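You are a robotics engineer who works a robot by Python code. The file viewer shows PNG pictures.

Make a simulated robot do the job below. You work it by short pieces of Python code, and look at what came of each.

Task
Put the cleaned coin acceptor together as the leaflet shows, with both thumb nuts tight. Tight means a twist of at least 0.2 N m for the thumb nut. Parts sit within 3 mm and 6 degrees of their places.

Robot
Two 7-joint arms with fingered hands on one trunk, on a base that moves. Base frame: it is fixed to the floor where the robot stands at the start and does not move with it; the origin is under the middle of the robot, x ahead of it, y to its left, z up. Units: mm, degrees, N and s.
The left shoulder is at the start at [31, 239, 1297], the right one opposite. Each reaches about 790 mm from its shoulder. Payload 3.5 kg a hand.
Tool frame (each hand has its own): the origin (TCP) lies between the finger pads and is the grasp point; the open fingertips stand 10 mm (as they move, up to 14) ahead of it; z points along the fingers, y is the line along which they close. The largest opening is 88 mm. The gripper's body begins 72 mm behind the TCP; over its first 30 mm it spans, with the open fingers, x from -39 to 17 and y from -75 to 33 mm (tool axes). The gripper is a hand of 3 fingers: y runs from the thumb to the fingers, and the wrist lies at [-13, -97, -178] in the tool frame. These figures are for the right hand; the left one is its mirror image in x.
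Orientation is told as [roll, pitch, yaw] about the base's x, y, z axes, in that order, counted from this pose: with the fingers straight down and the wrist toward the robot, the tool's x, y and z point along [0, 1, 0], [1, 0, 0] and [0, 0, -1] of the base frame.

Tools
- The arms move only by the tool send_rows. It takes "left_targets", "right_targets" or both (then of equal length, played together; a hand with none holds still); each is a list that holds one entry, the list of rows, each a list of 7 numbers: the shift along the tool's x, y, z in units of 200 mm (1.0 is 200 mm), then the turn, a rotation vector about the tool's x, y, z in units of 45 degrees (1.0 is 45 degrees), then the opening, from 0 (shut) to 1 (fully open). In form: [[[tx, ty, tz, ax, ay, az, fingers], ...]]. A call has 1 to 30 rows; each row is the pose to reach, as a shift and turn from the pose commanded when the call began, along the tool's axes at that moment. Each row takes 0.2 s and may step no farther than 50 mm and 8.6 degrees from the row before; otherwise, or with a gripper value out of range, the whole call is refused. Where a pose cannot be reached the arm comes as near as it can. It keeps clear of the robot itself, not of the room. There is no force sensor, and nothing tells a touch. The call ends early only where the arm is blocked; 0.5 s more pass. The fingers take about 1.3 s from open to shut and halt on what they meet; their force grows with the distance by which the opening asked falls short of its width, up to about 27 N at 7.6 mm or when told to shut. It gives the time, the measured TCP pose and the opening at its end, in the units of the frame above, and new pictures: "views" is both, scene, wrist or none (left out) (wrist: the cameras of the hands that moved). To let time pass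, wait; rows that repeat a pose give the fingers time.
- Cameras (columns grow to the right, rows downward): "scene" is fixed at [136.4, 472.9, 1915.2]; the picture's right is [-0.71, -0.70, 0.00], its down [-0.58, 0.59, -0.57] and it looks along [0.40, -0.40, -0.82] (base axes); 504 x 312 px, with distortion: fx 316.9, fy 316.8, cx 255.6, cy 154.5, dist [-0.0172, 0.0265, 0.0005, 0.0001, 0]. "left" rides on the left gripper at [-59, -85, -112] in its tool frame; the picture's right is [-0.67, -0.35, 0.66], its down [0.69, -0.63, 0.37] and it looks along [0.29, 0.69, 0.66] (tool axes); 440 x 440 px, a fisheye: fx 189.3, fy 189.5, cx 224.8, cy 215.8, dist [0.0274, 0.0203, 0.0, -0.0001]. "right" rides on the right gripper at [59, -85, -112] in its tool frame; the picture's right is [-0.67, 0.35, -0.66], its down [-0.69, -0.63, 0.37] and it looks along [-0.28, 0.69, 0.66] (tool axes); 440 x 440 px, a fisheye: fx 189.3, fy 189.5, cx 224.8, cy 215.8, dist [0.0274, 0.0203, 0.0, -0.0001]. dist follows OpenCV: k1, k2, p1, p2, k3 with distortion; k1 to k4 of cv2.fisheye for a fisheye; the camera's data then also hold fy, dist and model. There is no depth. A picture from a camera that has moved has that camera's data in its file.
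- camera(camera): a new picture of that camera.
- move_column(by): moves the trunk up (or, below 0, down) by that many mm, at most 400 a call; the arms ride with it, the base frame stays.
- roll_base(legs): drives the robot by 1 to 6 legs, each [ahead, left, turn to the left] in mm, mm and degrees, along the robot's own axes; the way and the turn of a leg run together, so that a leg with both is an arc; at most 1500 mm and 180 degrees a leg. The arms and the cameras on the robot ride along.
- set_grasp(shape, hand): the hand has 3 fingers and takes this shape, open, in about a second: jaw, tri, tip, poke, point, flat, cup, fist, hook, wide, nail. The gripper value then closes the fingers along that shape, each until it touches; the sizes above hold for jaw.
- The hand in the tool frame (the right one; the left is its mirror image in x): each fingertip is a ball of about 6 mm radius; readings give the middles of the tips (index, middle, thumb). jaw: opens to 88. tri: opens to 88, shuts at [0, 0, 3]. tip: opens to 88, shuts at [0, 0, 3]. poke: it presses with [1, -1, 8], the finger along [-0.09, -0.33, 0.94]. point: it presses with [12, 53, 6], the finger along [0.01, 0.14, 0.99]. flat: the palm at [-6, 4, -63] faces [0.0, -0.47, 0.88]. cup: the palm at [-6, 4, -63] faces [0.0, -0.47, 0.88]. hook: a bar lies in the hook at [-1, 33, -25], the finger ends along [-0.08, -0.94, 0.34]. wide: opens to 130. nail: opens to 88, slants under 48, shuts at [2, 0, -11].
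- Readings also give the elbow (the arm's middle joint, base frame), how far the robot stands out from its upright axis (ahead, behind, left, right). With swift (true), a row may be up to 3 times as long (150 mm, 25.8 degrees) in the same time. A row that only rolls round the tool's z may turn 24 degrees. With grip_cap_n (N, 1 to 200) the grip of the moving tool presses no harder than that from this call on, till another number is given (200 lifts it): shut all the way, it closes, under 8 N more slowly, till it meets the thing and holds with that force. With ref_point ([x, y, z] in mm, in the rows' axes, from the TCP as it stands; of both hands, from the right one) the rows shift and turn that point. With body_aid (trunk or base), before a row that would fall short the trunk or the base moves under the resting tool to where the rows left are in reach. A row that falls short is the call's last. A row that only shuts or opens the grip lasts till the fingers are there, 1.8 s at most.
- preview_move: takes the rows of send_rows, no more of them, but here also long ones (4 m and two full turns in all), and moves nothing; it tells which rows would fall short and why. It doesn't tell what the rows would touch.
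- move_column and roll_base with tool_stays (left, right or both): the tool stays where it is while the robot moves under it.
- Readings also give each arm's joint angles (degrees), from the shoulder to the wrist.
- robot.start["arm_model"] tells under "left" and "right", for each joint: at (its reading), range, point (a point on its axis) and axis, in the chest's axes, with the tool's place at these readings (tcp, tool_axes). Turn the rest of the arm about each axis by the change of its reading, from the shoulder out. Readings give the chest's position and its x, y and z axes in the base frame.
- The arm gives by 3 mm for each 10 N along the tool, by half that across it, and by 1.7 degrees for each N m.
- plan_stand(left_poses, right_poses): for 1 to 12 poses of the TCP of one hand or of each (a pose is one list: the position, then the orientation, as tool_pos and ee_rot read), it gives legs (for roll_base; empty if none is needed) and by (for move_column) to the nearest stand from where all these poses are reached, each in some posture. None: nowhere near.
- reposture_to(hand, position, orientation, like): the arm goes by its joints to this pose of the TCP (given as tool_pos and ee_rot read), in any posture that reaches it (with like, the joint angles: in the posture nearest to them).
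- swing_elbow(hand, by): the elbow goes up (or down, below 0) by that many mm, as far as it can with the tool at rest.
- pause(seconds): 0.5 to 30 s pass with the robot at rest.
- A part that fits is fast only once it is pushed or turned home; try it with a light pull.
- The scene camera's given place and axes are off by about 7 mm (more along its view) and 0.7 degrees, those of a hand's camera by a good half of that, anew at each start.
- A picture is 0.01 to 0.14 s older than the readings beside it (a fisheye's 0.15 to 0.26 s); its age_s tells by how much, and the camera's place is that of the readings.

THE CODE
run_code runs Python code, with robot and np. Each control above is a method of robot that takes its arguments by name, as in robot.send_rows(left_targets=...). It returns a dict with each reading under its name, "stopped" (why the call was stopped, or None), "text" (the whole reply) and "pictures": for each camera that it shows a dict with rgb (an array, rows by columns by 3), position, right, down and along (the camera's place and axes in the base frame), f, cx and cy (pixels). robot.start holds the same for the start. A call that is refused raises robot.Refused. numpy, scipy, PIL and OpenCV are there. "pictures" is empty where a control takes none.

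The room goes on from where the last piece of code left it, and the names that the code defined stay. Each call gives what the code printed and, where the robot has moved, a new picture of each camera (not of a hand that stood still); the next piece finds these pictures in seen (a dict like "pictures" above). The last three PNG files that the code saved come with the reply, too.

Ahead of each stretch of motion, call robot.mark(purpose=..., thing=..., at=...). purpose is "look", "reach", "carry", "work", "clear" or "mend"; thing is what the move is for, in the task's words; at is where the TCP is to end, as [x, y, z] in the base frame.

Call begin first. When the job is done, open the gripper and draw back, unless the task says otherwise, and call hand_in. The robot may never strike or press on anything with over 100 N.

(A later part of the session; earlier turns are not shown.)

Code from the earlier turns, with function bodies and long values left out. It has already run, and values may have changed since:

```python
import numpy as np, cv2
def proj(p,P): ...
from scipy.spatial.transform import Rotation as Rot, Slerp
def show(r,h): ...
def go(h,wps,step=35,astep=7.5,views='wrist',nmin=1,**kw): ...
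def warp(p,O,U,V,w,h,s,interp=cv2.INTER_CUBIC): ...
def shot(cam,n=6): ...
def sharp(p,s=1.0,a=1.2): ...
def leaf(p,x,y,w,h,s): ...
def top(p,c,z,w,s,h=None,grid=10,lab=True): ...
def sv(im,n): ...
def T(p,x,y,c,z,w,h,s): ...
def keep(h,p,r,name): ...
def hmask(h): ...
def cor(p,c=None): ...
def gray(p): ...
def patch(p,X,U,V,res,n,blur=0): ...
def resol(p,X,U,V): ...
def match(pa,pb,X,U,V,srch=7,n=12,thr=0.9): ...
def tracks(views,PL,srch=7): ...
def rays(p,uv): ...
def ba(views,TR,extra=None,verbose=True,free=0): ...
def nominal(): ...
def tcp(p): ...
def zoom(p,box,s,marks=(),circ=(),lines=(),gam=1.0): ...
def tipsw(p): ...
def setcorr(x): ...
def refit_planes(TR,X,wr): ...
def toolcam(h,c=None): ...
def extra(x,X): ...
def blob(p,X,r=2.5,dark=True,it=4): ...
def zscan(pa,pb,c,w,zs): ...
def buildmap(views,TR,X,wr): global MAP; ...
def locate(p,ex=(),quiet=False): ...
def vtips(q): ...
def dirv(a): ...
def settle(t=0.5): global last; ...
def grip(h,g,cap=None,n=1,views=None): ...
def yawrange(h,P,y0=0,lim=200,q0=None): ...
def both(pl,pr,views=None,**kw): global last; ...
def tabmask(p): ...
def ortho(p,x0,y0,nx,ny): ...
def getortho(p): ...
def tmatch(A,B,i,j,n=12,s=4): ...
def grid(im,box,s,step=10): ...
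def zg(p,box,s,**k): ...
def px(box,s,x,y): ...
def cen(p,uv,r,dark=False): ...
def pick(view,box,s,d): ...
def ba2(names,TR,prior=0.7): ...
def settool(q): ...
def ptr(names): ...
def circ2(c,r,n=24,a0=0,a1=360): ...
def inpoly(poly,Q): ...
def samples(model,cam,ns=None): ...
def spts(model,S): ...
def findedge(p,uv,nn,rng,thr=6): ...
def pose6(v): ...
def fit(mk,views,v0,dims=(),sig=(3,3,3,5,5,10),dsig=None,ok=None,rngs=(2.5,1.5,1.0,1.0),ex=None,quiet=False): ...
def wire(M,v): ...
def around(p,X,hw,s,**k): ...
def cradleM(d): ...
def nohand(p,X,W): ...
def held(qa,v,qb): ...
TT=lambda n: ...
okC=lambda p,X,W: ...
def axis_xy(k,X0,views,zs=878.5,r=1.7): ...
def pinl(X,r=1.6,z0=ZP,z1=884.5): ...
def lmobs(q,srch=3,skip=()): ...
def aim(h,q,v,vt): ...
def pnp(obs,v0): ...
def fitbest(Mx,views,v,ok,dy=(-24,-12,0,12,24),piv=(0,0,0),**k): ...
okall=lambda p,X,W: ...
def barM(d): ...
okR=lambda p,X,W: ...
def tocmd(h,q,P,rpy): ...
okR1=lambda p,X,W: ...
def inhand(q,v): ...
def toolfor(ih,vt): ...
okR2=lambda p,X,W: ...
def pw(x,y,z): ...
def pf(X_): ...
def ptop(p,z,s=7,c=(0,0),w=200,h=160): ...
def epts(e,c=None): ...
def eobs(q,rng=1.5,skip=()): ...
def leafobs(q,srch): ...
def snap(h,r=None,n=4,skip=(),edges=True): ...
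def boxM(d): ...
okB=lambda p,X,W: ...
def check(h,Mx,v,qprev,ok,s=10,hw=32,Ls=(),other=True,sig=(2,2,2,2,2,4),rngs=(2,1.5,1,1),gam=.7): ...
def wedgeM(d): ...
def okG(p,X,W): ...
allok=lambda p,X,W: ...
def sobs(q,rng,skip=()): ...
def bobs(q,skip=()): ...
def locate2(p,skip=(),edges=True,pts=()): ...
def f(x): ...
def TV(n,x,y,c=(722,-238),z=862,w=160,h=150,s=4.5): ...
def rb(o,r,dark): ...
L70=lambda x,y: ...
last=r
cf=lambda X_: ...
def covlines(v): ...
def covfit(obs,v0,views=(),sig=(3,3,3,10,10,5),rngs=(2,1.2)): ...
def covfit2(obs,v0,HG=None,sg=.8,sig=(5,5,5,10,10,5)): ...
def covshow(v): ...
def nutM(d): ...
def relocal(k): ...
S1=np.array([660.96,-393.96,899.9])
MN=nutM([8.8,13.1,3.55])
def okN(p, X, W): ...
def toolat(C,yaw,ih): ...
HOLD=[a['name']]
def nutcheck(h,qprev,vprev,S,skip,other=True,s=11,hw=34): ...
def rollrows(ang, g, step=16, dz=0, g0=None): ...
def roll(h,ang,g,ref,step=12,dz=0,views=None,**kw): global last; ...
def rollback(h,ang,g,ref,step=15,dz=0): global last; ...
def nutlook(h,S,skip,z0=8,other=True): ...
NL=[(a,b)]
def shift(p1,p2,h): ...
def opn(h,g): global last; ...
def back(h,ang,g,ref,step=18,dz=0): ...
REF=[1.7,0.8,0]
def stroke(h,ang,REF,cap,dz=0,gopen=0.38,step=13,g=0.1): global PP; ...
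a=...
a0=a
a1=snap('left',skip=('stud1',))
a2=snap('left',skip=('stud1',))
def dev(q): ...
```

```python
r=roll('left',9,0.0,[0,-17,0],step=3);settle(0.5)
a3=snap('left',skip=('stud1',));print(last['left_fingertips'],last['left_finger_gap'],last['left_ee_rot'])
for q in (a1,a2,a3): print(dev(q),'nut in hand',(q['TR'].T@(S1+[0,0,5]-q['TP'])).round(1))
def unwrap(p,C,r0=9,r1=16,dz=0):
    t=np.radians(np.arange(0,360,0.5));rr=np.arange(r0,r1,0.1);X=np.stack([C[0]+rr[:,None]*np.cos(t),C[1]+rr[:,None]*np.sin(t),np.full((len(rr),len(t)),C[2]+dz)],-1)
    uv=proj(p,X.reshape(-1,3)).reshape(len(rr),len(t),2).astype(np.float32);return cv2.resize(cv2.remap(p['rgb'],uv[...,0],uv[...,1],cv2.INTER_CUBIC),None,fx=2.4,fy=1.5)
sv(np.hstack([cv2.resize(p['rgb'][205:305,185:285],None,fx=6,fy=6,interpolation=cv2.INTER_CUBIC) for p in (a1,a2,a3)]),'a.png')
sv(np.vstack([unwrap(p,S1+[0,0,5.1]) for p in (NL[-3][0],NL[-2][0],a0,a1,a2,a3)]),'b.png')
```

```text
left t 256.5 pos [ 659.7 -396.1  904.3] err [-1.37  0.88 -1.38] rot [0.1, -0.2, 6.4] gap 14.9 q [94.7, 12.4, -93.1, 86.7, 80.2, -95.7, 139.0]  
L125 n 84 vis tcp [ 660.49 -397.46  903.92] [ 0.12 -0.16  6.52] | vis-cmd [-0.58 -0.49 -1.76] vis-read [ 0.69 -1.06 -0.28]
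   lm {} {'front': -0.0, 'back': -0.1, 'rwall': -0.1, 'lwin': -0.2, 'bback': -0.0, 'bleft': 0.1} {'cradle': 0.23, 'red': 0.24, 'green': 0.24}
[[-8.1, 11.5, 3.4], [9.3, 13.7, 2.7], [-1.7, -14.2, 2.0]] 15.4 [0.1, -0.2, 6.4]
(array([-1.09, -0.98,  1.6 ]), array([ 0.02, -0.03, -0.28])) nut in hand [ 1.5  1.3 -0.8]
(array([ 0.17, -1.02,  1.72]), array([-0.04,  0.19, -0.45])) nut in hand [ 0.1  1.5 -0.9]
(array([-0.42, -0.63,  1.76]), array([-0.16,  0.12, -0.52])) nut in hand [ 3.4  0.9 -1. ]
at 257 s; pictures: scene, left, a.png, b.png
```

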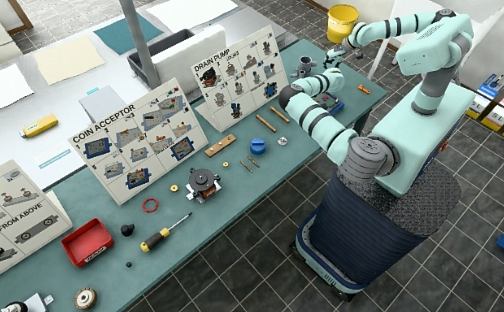

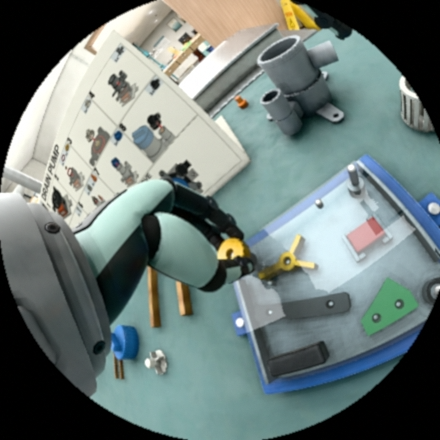

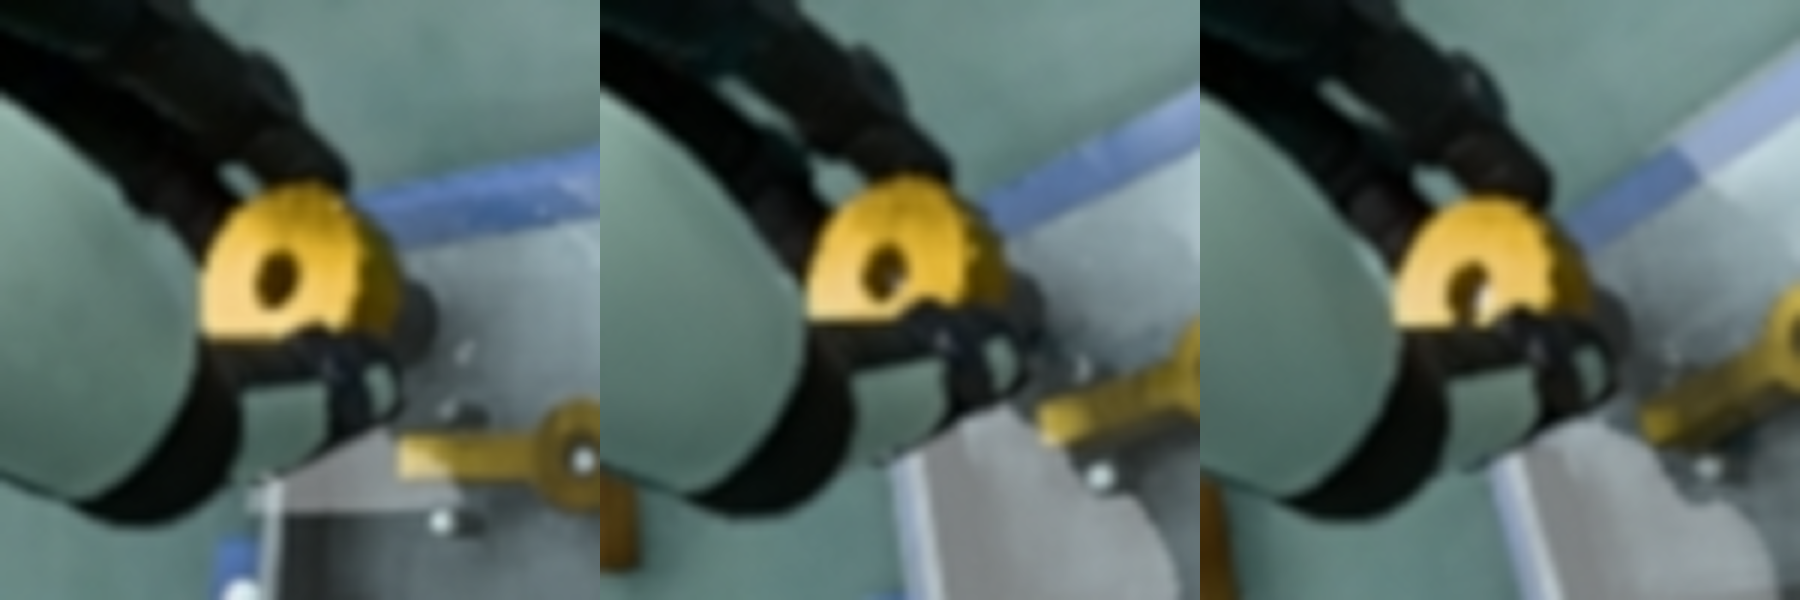

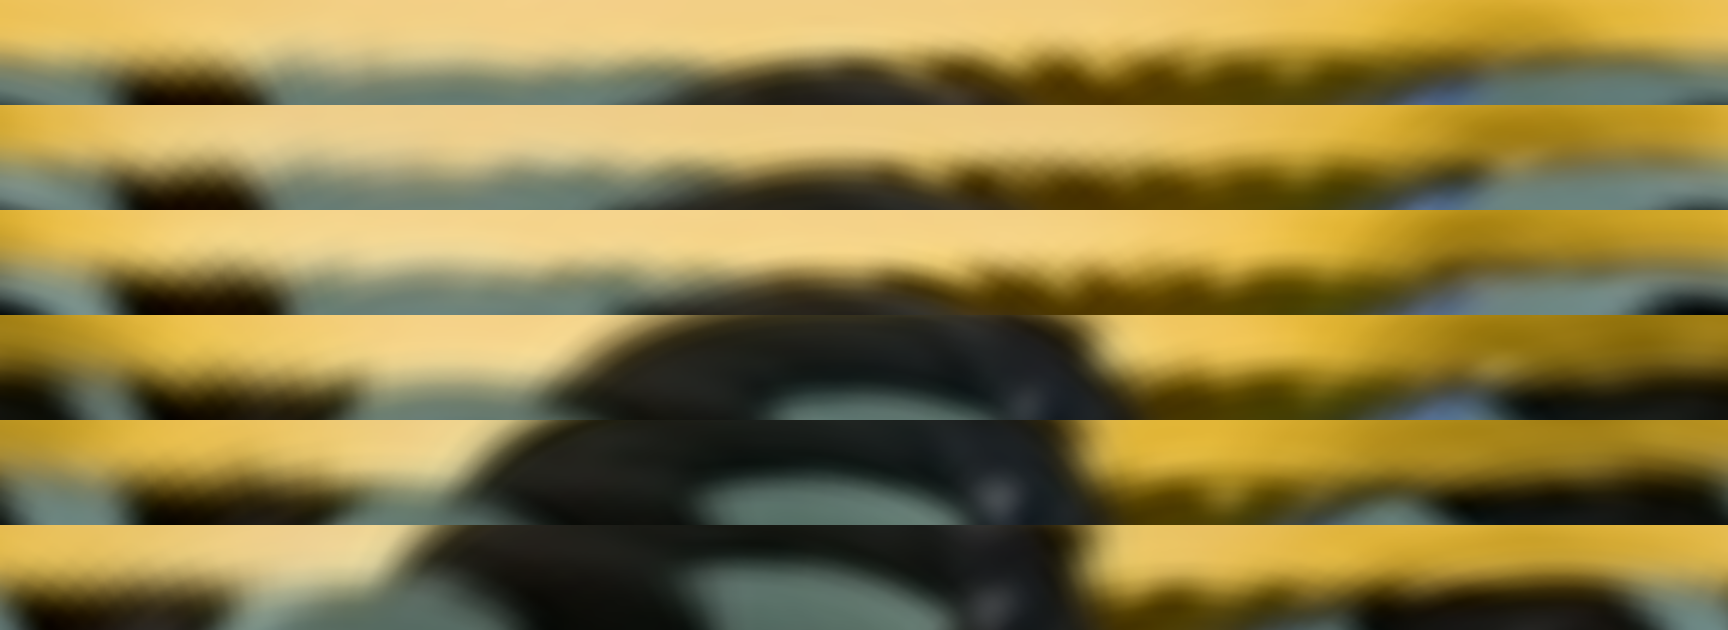

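```python
opn('left',0.40);settle(0.5)
a4=snap('left',skip=('stud1',));print(last['left_fingertips'],last['left_finger_gap'],last['left_ee_rot'])
for q in (a3,a4): print(dev(q),'nut in hand',(q['TR'].T@(S1+[0,0,5]-q['TP'])).round(1))
print(shift(a3,a4,'left'))
sv(np.vstack([unwrap(p,S1+[0,0,5.1]) for p in (NL[-3][0],NL[-2][0],a0,a3,a4)]),'b.png')
sv(np.hstack([cv2.resize(p['rgb'][205:305,185:285],None,fx=8,fy=8,interpolation=cv2.INTER_CUBIC) for p in (a3,a4)]),'a.png')
```

```text
L126 n 84 vis tcp [ 660.85 -397.15  904.19] [ 0.1  -0.18  6.22] | vis-cmd [-0.22 -0.17 -1.48] vis-read [ 0.75 -1.15 -0.41]
   lm {} {'front': 0.0, 'back': -0.2, 'rwall': -0.1, 'lwin': -0.3, 'bback': 0.0, 'bleft': 0.1} {'cradle': 0.28, 'red': 0.21, 'green': 0.26}
[[-7.9, 22.7, 3.0], [6.8, 23.9, 3.0], [0.0, -24.3, 2.2]] 36.1 [0.1, -0.1, 6.2]
(array([-0.42, -0.63,  1.76]), array([-0.16,  0.12, -0.52])) nut in hand [ 3.4  0.9 -1. ]
(array([-0.15, -0.24,  1.48]), array([-0.18,  0.11, -0.22])) nut in hand [ 3.2  0.5 -0.7]
(array([-0.06, -0.01,  0.22,  0.3 ,  0.28, -0.33]), 219, np.float64(0.10793276581615174))
at 259 s; pictures: scene, left, b.png, a.png
```

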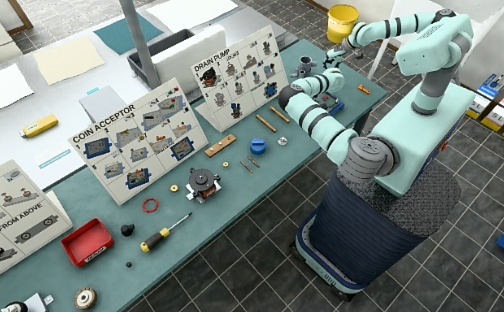

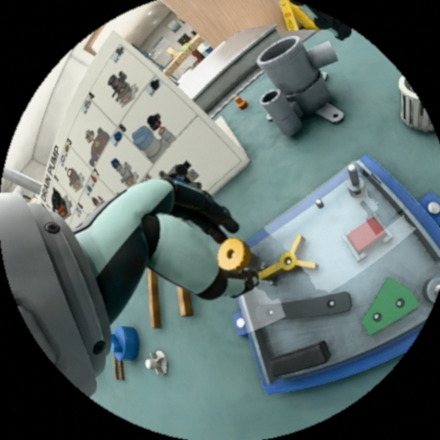

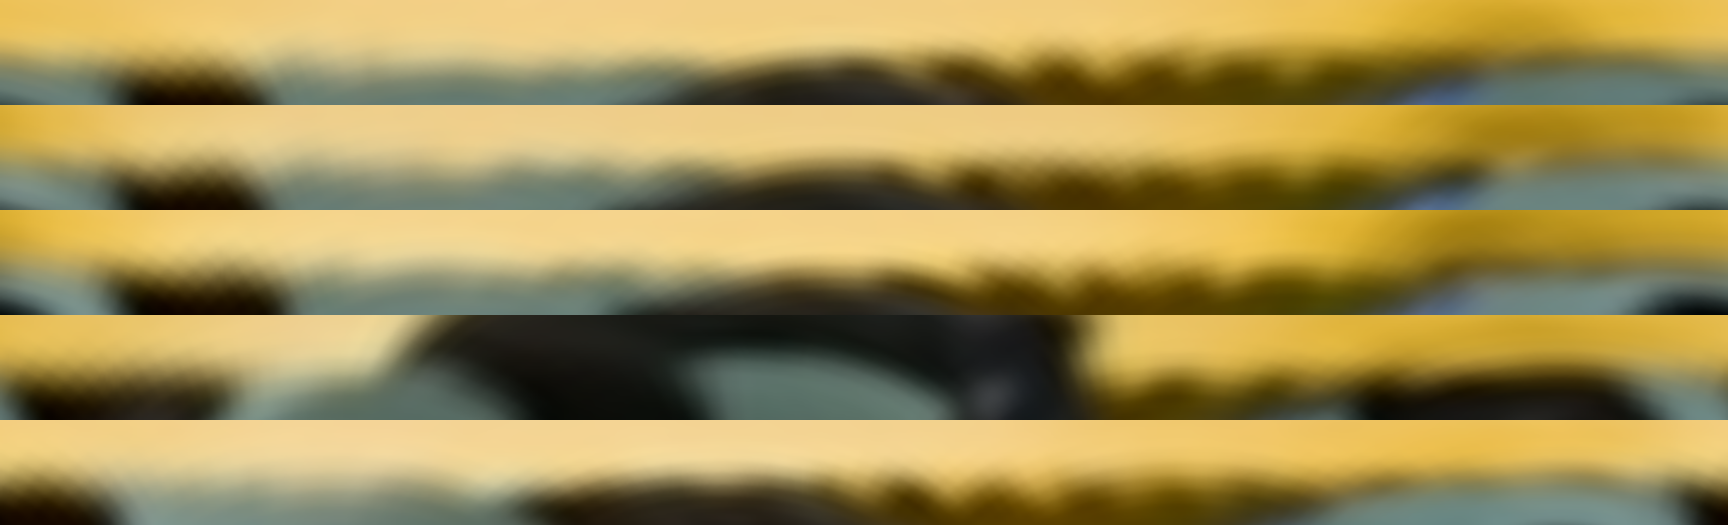

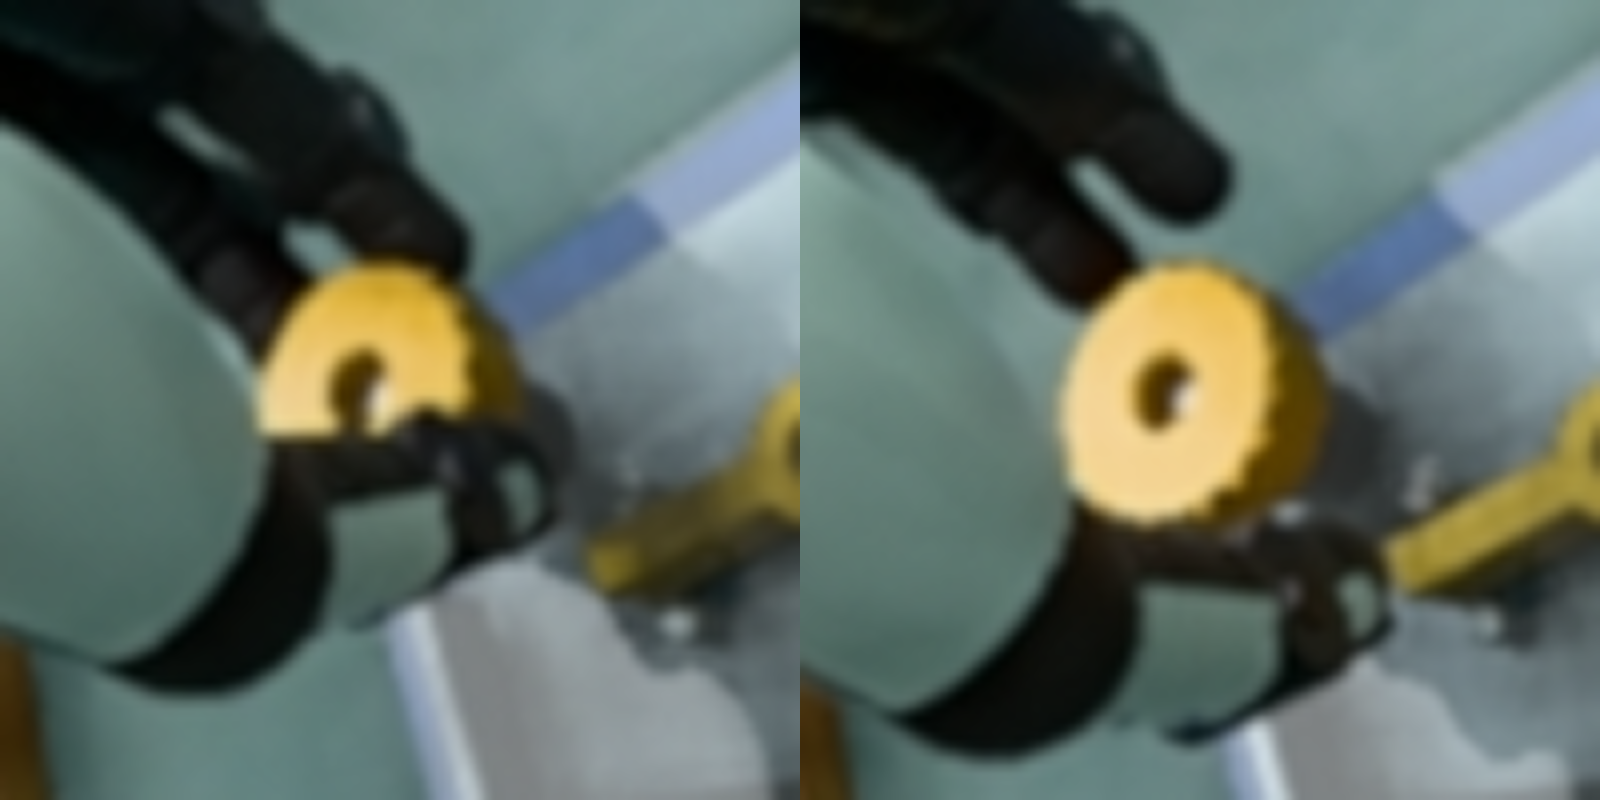

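```python
def aimnut(h,q,S,yaw,ih):
    Pv,Rv=toolat(S,yaw,np.array(ih,float));P,R=q['cmd'];return Pv-(q['TP']-P),Rv
Pn,Rn=aimnut('left',a4,S1+[0,0,5],25,[-3.5,1.0,-0.7])
r=go('left',[(Pn,Rn,0.38)],views=None)
grip('left',0.0,cap=200);settle(0.5)
c1=snap('left',skip=('stud1',));print(last['left_fingertips'],last['left_finger_gap'])
r=roll('left',20,0.0,[-3.5,1.0,0],step=5);settle(0.5)
c2=snap('left',skip=('stud1',));print(last['left_fingertips'],last['left_finger_gap'],last['left_ee_rot'])
for q in (a4,c1,c2): print(dev(q),'nut in hand',(q['TR'].T@(S1+[0,0,5]-q['TP'])).round(1))
sv(np.vstack([unwrap(p,S1+[0,0,5.1]) for p in (a0,a4,c1,c2)]),'b.png')
sv(np.hstack([cv2.resize(p['rgb'][205:305,185:285],None,fx=8,fy=8,interpolation=cv2.INTER_CUBIC) for p in (c1,c2)]),'a.png')
```

```text
left t 260.1 pos [ 658.  -391.6  905. ] err [-0.8  -0.56 -0.68] rot [0.1, 0.2, 24.9] gap 33.5 q [97.0, 7.5, -94.2, 80.0, 93.2, -106.1, 156.9]  
left t 261.6 pos [ 657.5 -391.7  904.7] err [-1.3  -0.66 -0.98] rot [0.1, 0.2, 24.8] gap 17.1 q [97.0, 7.5, -94.2, 80.1, 93.1, -106.0, 156.8]  
   tips [[-6.7, 15.3, 3.4], [7.7, 12.2, 1.6], [-0.5, -13.7, 1.6]]
L127 n 104 vis tcp [ 657.99 -391.66  904.15] [ 0.17  0.18 24.92] | vis-cmd [-0.81 -0.62 -1.54] vis-read [-0.11 -0.26 -0.75]
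   lm {} {'front': -0.3, 'back': -0.2, 'rwall': -0.0, 'lwin': -0.1, 'bback': 0.0} {'cradle': 0.44, 'red': 0.35, 'green': 0.44}
[[-6.7, 15.3, 3.4], [6.1, 11.5, 2.1], [-0.9, -13.7, 2.3]] 16.4
left t 263.5 pos [ 658.8 -389.7  904. ] err [-1.08  0.69 -1.68] rot [-0.2, 0.0, 5.4] gap 16.1 q [94.0, 13.9, -92.8, 88.6, 79.2, -95.4, 138.2]  
L128 n 89 vis tcp [ 658.73 -390.32  903.92] [-0.04 -0.03  5.47] | vis-cmd [-1.15  0.06 -1.77] vis-read [-0.07 -0.42 -0.38]
   lm {} {'front': -0.0, 'back': -0.1, 'rwall': -0.2, 'lwin': -0.2, 'bback': -0.1, 'bleft': 0.0} {'cradle': 0.22, 'red': 0.39, 'green': 0.21}
[[-7.3, 17.1, 3.8], [8.4, 9.6, 2.0], [-5.1, -13.1, 2.2]] 15.3 [-0.2, 0.0, 5.4]
(array([-0.15, -0.24,  1.48]), array([-0.18,  0.11, -0.22])) nut in hand [ 3.2  0.5 -0.7]
(array([-0.22, -1.  ,  1.54]), array([0.18, 0.17, 0.08])) nut in hand [-3.3  1.7 -0.8]
(array([ 0.16, -1.14,  1.77]), array([-0.03, -0.04, -0.47])) nut in hand [-3.8  1.9 -1. ]
at 264 s; pictures: scene, left, b.png, a.png
```

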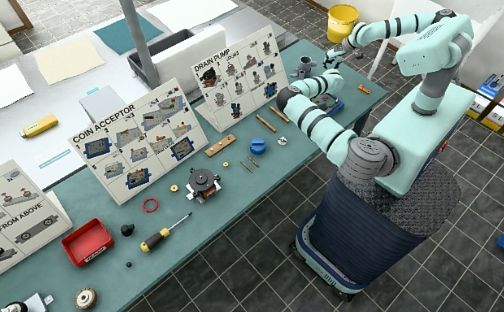

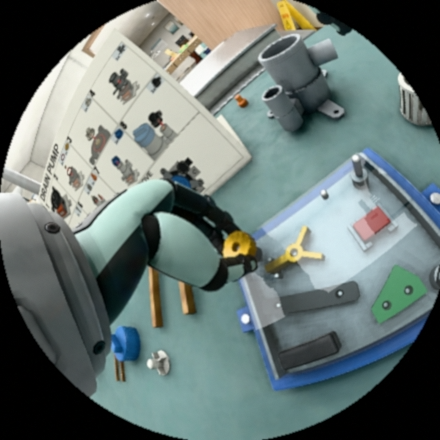

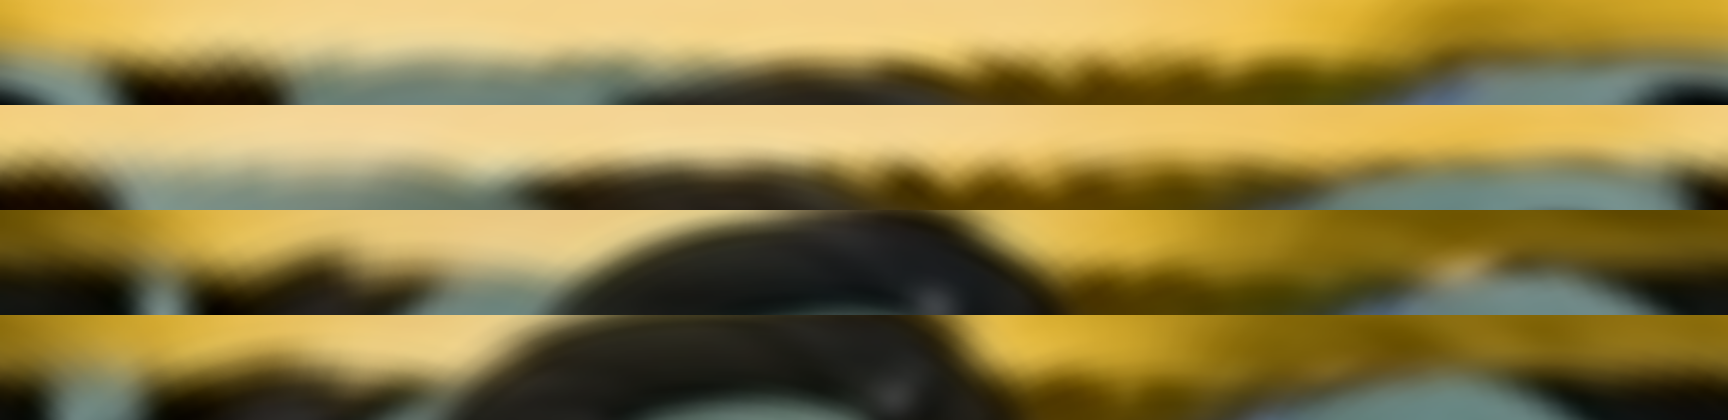

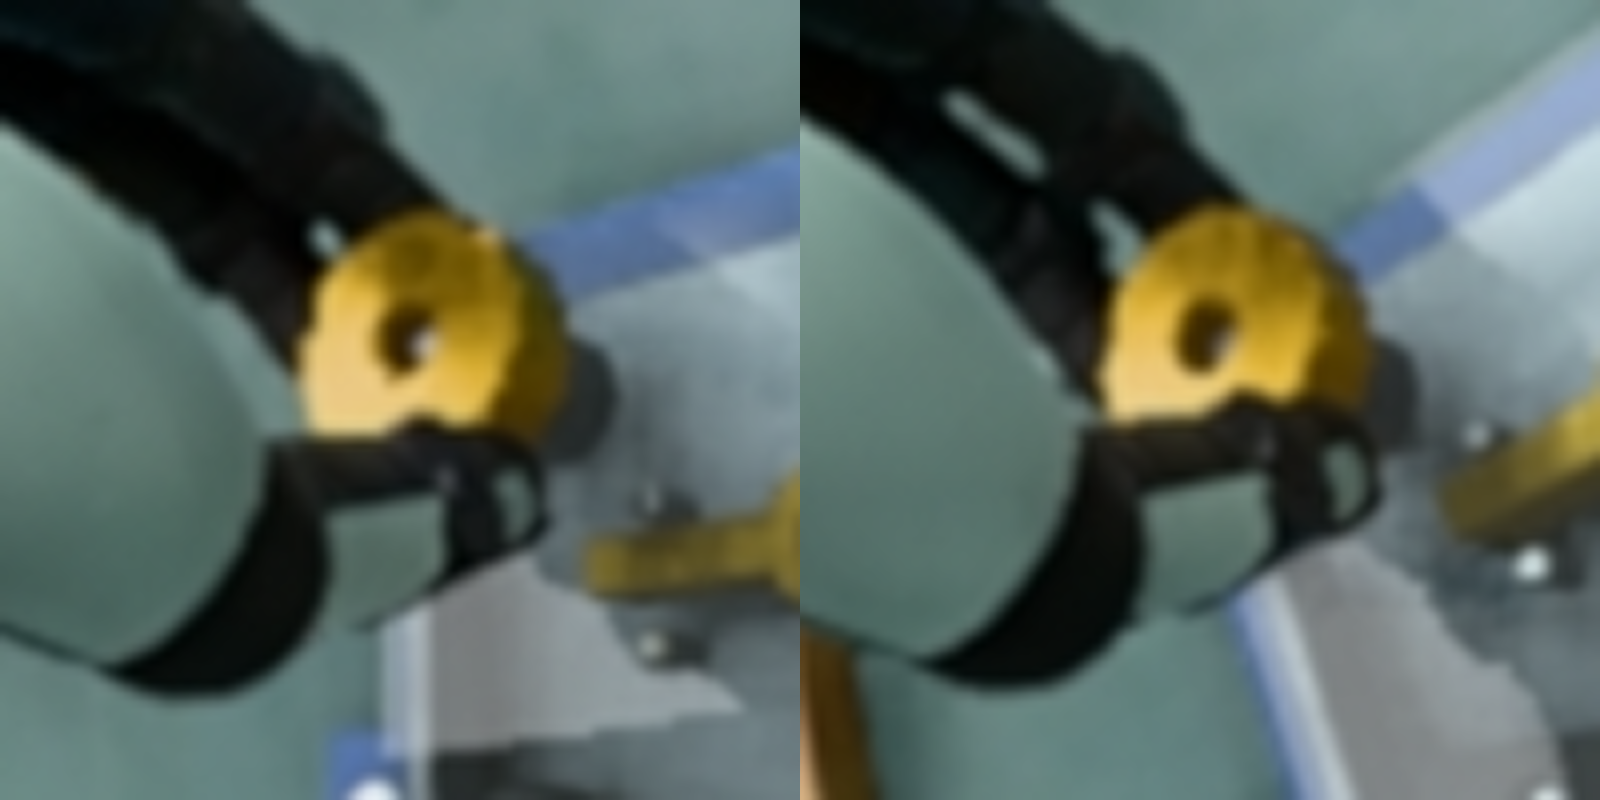

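```python
r=roll('left',10,0.0,[-3.5,9.0,0],step=4);settle(0.5)
c3=snap('left',skip=('stud1',));print(last['left_fingertips'],last['left_finger_gap'],last['left_ee_rot'])
for q in (c1,c2,c3): print(dev(q),'nut in hand',(q['TR'].T@(S1+[0,0,5]-q['TP'])).round(1))
sv(np.vstack([unwrap(p,S1+[0,0,5.1]) for p in (a0,a4,c1,c2,c3)]),'b.png')
sv(np.hstack([cv2.resize(p['rgb'][205:305,185:285],None,fx=8,fy=8,interpolation=cv2.INTER_CUBIC) for p in (c2,c3)]),'a.png')
```

```text
left t 265.3 pos [ 665.3 -388.4  904.8] err [ 4.81  0.42 -0.88] rot [0.0, -0.4, -4.7] gap 8.2 q [92.5, 17.5, -92.1, 92.0, 72.7, -88.5, 127.2]  
L129 n 71 vis tcp [ 665.69 -388.11  904.47] [ 0.1  -0.51 -4.61] | vis-cmd [ 5.2   0.7  -1.22] vis-read [ 0.09 -0.81 -1.43]
   lm {'tabL': [-0.0, -0.1]} {'front': -0.1, 'back': -0.1, 'rwall': -0.0, 'lwin': -0.1, 'bback': -0.1, 'bleft': -0.0} {'cradle': 0.28, 'red': 0.23, 'green': 0.35}
[[-8.2, 10.6, 2.0], [6.0, 8.7, 2.9], [7.1, 5.5, -3.7]] 4.3 [0.1, -0.4, -4.6]
(array([-0.22, -1.  ,  1.54]), array([0.18, 0.17, 0.08])) nut in hand [-3.3  1.7 -0.8]
(array([ 0.16, -1.14,  1.77]), array([-0.03, -0.04, -0.47])) nut in hand [-3.8  1.9 -1. ]
(array([1.15, 5.12, 1.22]), array([-0.51,  0.1 , -0.39])) nut in hand [-6.2 -4.2 -0.5]
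at 266 s; pictures: scene, left, b.png, a.png
```

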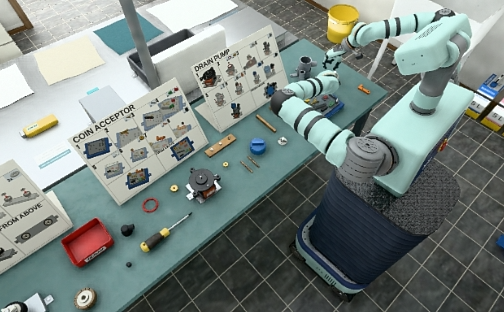

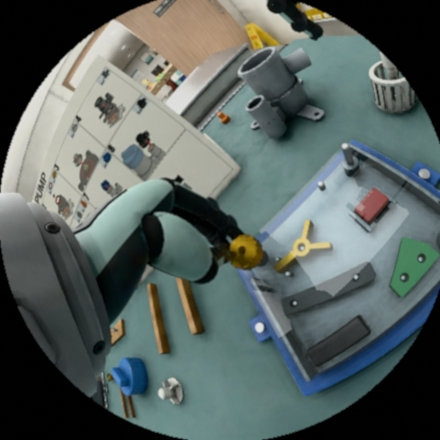

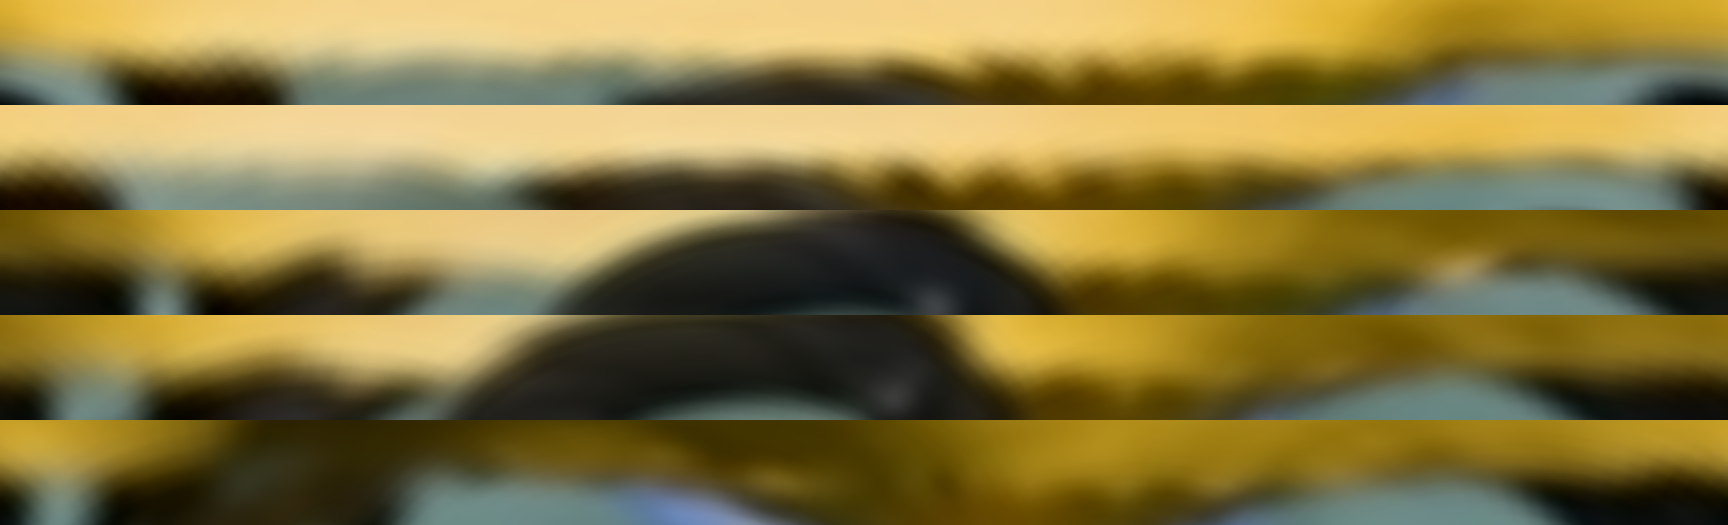

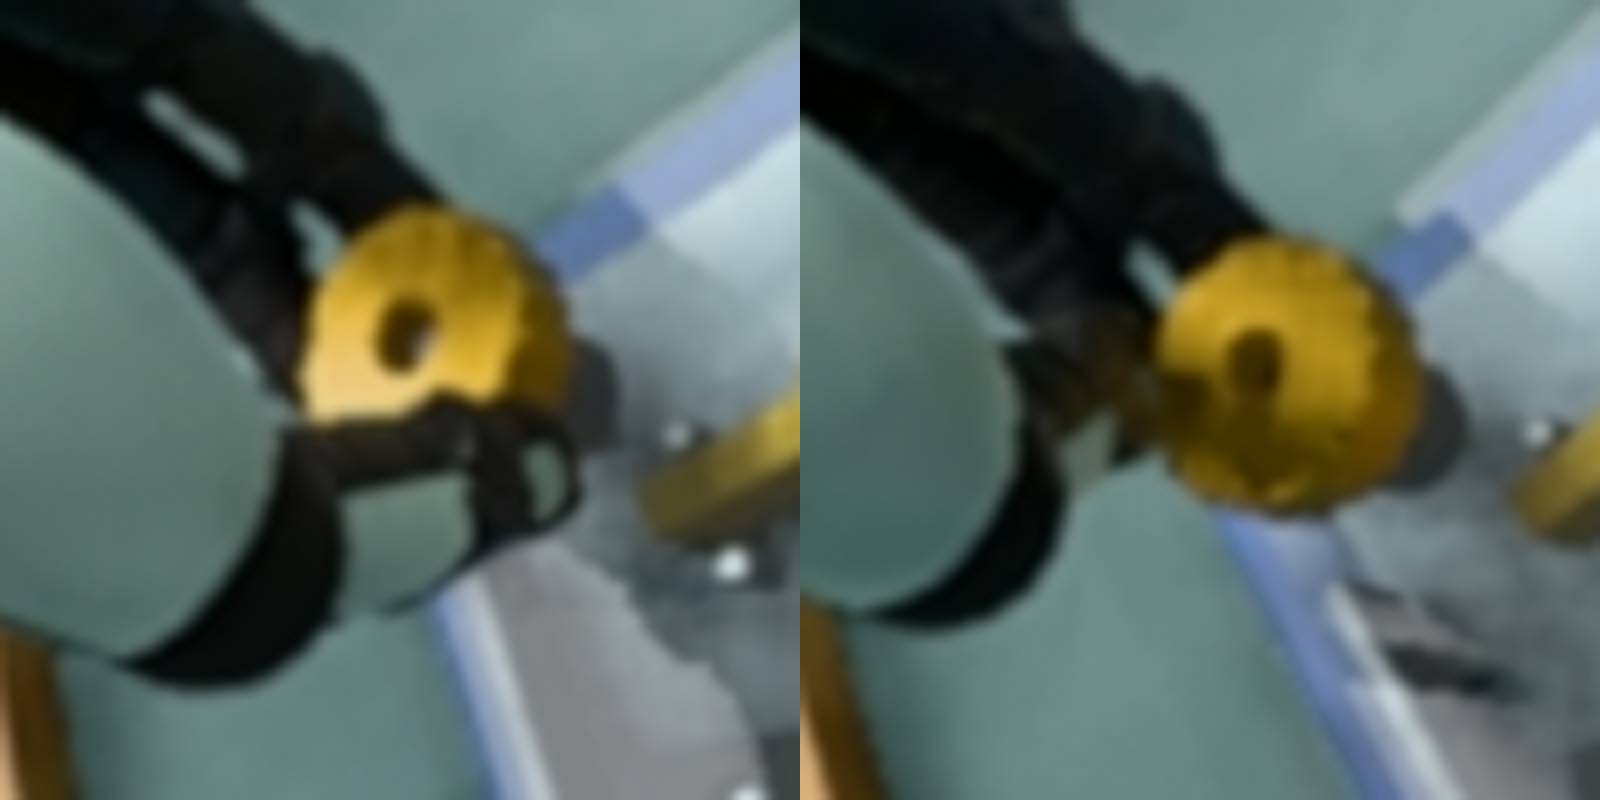

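```python
r=roll('left',20,0.0,[-4.9,1.2,0],step=5);settle(0.5)
c4=snap('left',skip=('stud1',));print(last['left_fingertips'],last['left_finger_gap'],last['left_ee_rot'])
for q in (c2,c3,c4): print(dev(q),'nut in hand',(q['TR'].T@(S1+[0,0,5]-q['TP'])).round(1))
sv(np.vstack([unwrap(p,S1+[0,0,5.1]) for p in (a0,a4,c2,c3,c4)]),'b.png')
sv(np.hstack([cv2.resize(p['rgb'][205:305,185:285],None,fx=8,fy=8,interpolation=cv2.INTER_CUBIC) for p in (c3,c4)]),'a.png')
```

```text
left t 267.3 pos [ 668.7 -390.4  905. ] err [ 6.46 -1.54 -0.68] rot [0.2, -0.7, -24.3] gap 1.1 q [90.2, 22.9, -90.8, 94.7, 64.9, -72.6, 102.9]  
L130 n 34 vis tcp [ 669.66 -390.05  904.42] [  0.23  -0.72 -24.08] | vis-cmd [ 7.42 -1.2  -1.27] vis-read [ 0.66  0.65 -0.68]
   lm {'post': [-0.2, 0.6], 'tabR': [-0.1, 0.3], 'tabL': [-0.4, 0.2]} {'front': 0.0, 'back': -0.1, 'rwall': -0.1, 'lwin': 0.2, 'bback': -0.0, 'bleft': -0.9} {'cradle': 0.22, 'red': 0.14, 'green': 0.65}
[[-11.4, 7.1, 3.0], [5.7, 10.1, 4.9], [4.6, 8.1, -4.3]] 0.0 [0.2, -0.6, -24.1]
(array([ 0.16, -1.14,  1.77]), array([-0.03, -0.04, -0.47])) nut in hand [-3.8  1.9 -1. ]
(array([1.15, 5.12, 1.22]), array([-0.51,  0.1 , -0.39])) nut in hand [-6.2 -4.2 -0.5]
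(array([2.05, 7.23, 1.27]), array([-0.71,  0.24, -0.92])) nut in hand [-7.1 -6.3 -0.6]
at 268 s; pictures: scene, left, b.png, a.png
```

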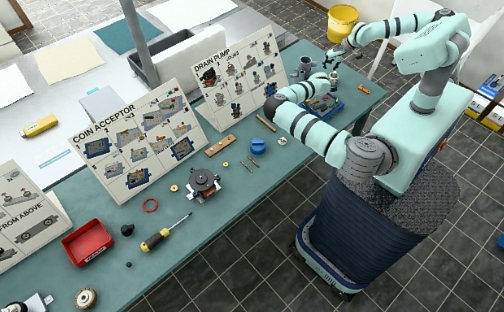

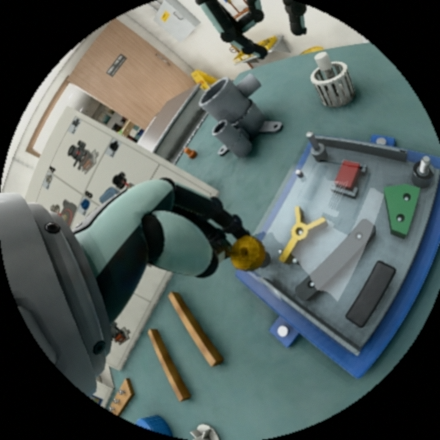

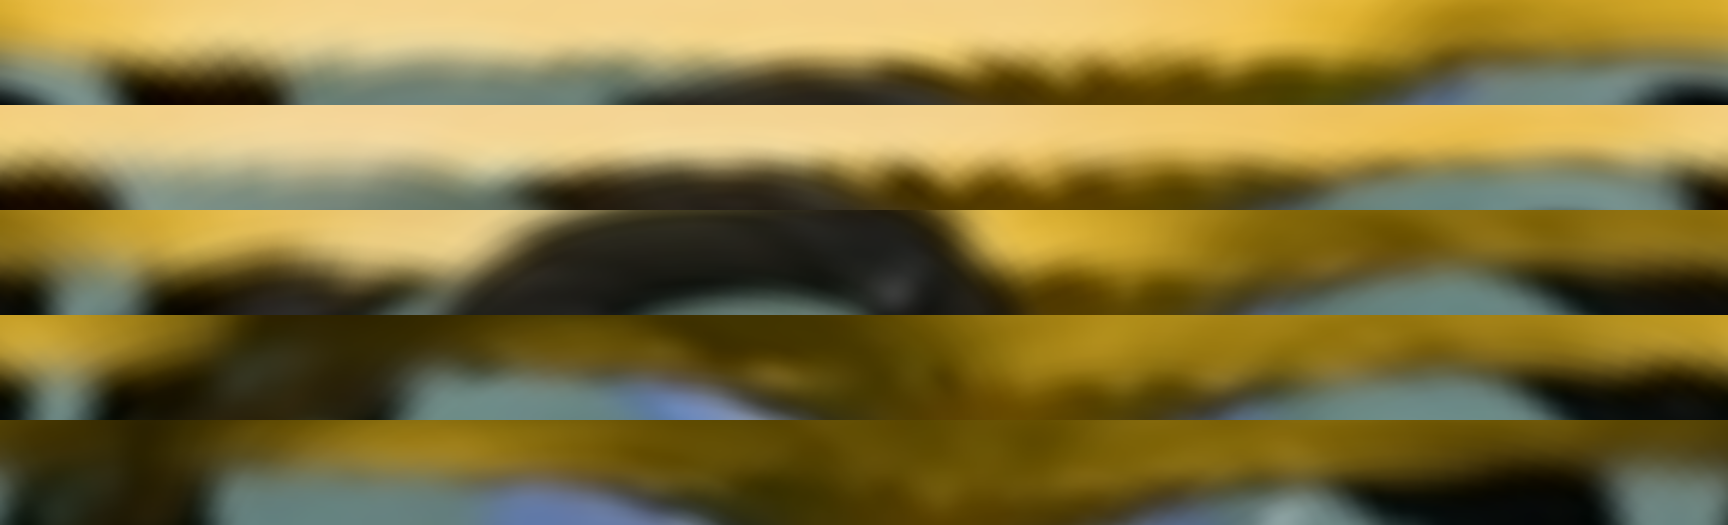

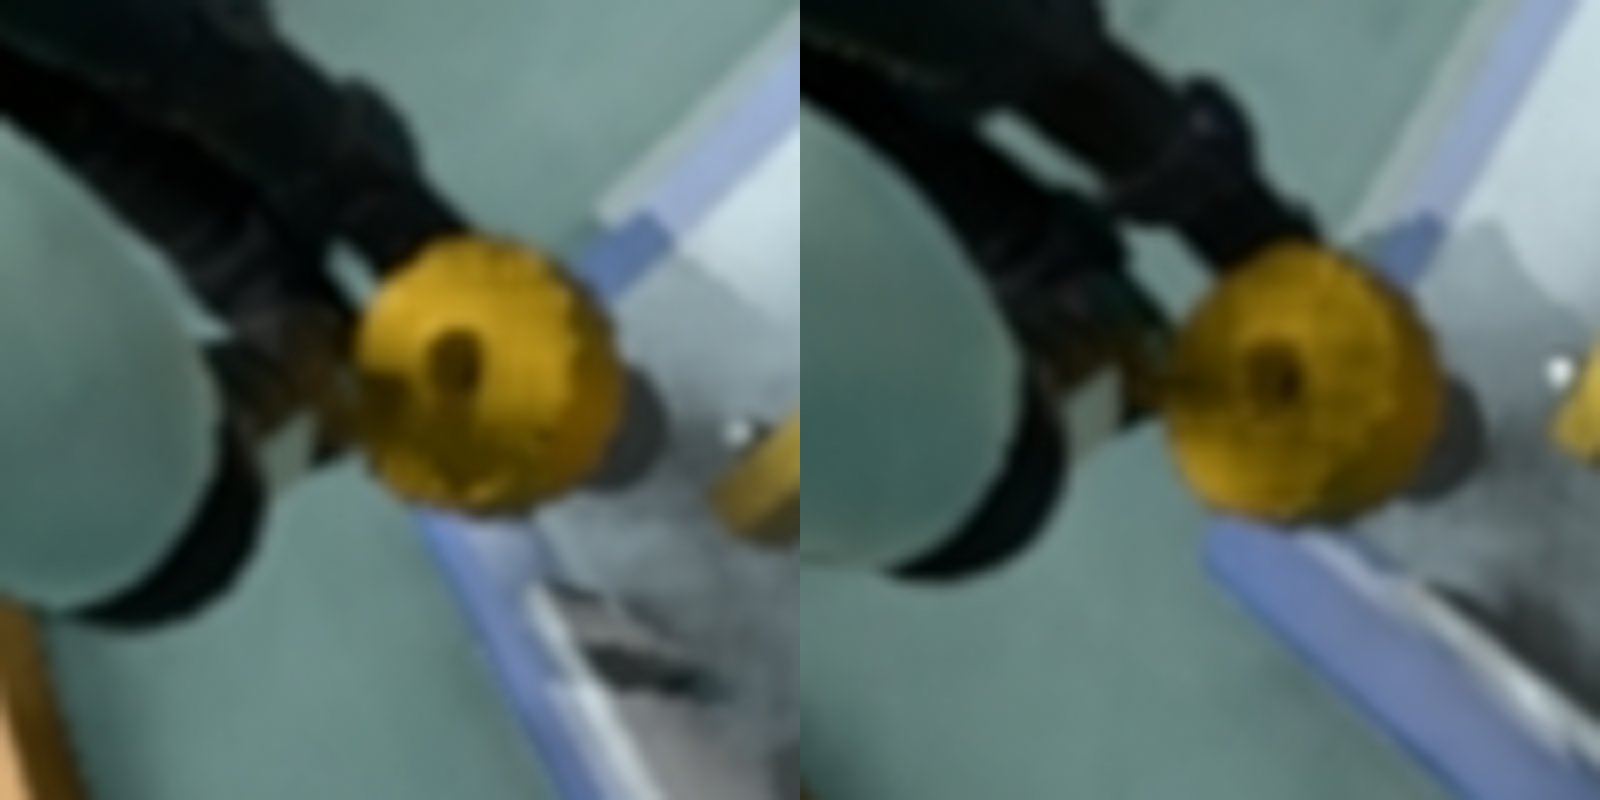

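```python
opn('left',0.45);settle(0.6)
c5=snap('left',skip=('stud1',));print(last['left_fingertips'],last['left_finger_gap'],last['left_ee_rot'])
for q in (c4,c5): print(dev(q),'nut in hand',(q['TR'].T@(S1+[0,0,5]-q['TP'])).round(1))
d=shift(c4,c5,'left');print(d)
def nutq(q1,q2,S,h):
    d1,d2=dev(q1),dev(q2);n=q1['TR'].T@(S+[0,0,5]-q1['TP'])
    for nm,dx,dr in (('snap',d1[0]-d2[0],d1[1]-d2[1]),('flow',-shift(q1,q2,h)[0][3:],-shift(q1,q2,h)[0][:3])):
        F=dx/[.15,.15,.3];T=dr/1.7;print(nm,'F',F.round(1),'T',T.round(2),'twist on nut',round(-(T[2]-(n[0]*F[1]-n[1]*F[0])/1000),3))
nutq(c4,c5,S1,'left');nutq(a3,a4,S1,'left')
sv(np.vstack([unwrap(p,S1+[0,0,5.1]) for p in (a0,a4,c2,c5)]),'b.png')
b=snap('right',skip=('stud1',))
sv(np.hstack([cv2.resize(c5['rgb'],None,fx=2,fy=2,interpolation=cv2.INTER_CUBIC),cv2.resize(b['rgb'],None,fx=2,fy=2,interpolation=cv2.INTER_CUBIC)]),'a.png')
HOLD[0]=c5['name'];print([round(fit(lambda d:MN,[p],[*(S1+[0,0,5]),0,0,0],sig=(.01,.01,1.5,.01,.01,.01),ok=okN,quiet=True)[2]-S1[2],2) for p in (c5,b)])
```

```text
L131 n 34 vis tcp [ 662.42 -390.28  903.95] [  0.03  -0.02 -24.96] | vis-cmd [ 0.17 -1.42 -1.73] vis-read [ 1.92 -1.98 -0.55]
   lm {'post': [-0.2, 0.8], 'tabR': [-0.1, 0.3]} {'front': 0.0, 'back': -0.2, 'rwall': -0.0, 'lwin': 0.2, 'bback': -0.1, 'bleft': -0.7} {'cradle': 0.14, 'red': 0.15, 'green': 0.47}
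[[-6.5, 25.3, 4.5], [8.3, 25.7, 2.6], [0.0, -27.3, 2.7]] 40.6 [-0.1, 0.1, -25.1]
(array([2.05, 7.23, 1.27]), array([-0.71,  0.24, -0.92])) nut in hand [-7.1 -6.3 -0.6]
(array([-1.21,  0.76,  1.73]), array([-0.02,  0.03, -0.04])) nut in hand [-4.   0.2 -0.9]
(array([ 0.75, -0.24,  0.88, -3.09, -7.56, -0.06]), 227, np.float64(0.38893796802183545))
snap F [21.7 43.1 -1.5] T [-0.41  0.12 -0.52] twist on nut 0.349
flow F [20.6 50.4  0.2] T [-0.44  0.14 -0.52] twist on nut 0.291
snap F [-1.8 -2.6  0.9] T [ 0.01  0.01 -0.18] twist on nut 0.169
flow F [-2.7 -0.8  1.1] T [ 0.03 -0.01 -0.13] twist on nut 0.127
R132 n 80 vis tcp [ 678.   -569.16  967.07] [ 0.11  0.27 35.01] | vis-cmd [-2.   -2.16  1.07] vis-read [ 0.5  -1.56  1.17]
   lm {'post': [0.6, 0.1], 'tabR': [0.1, -0.0]} {'front': -0.0, 'back': -0.1, 'rshort': 0.0, 'rwall': 0.1, 'lwin': -0.1, 'bback': 0.1} {'cradle': 0.2, 'red': 0.11, 'green': 0.21}
[np.float64(4.42), np.float64(5.31)]
at 270 s; pictures: scene, left, b.png, a.png
```

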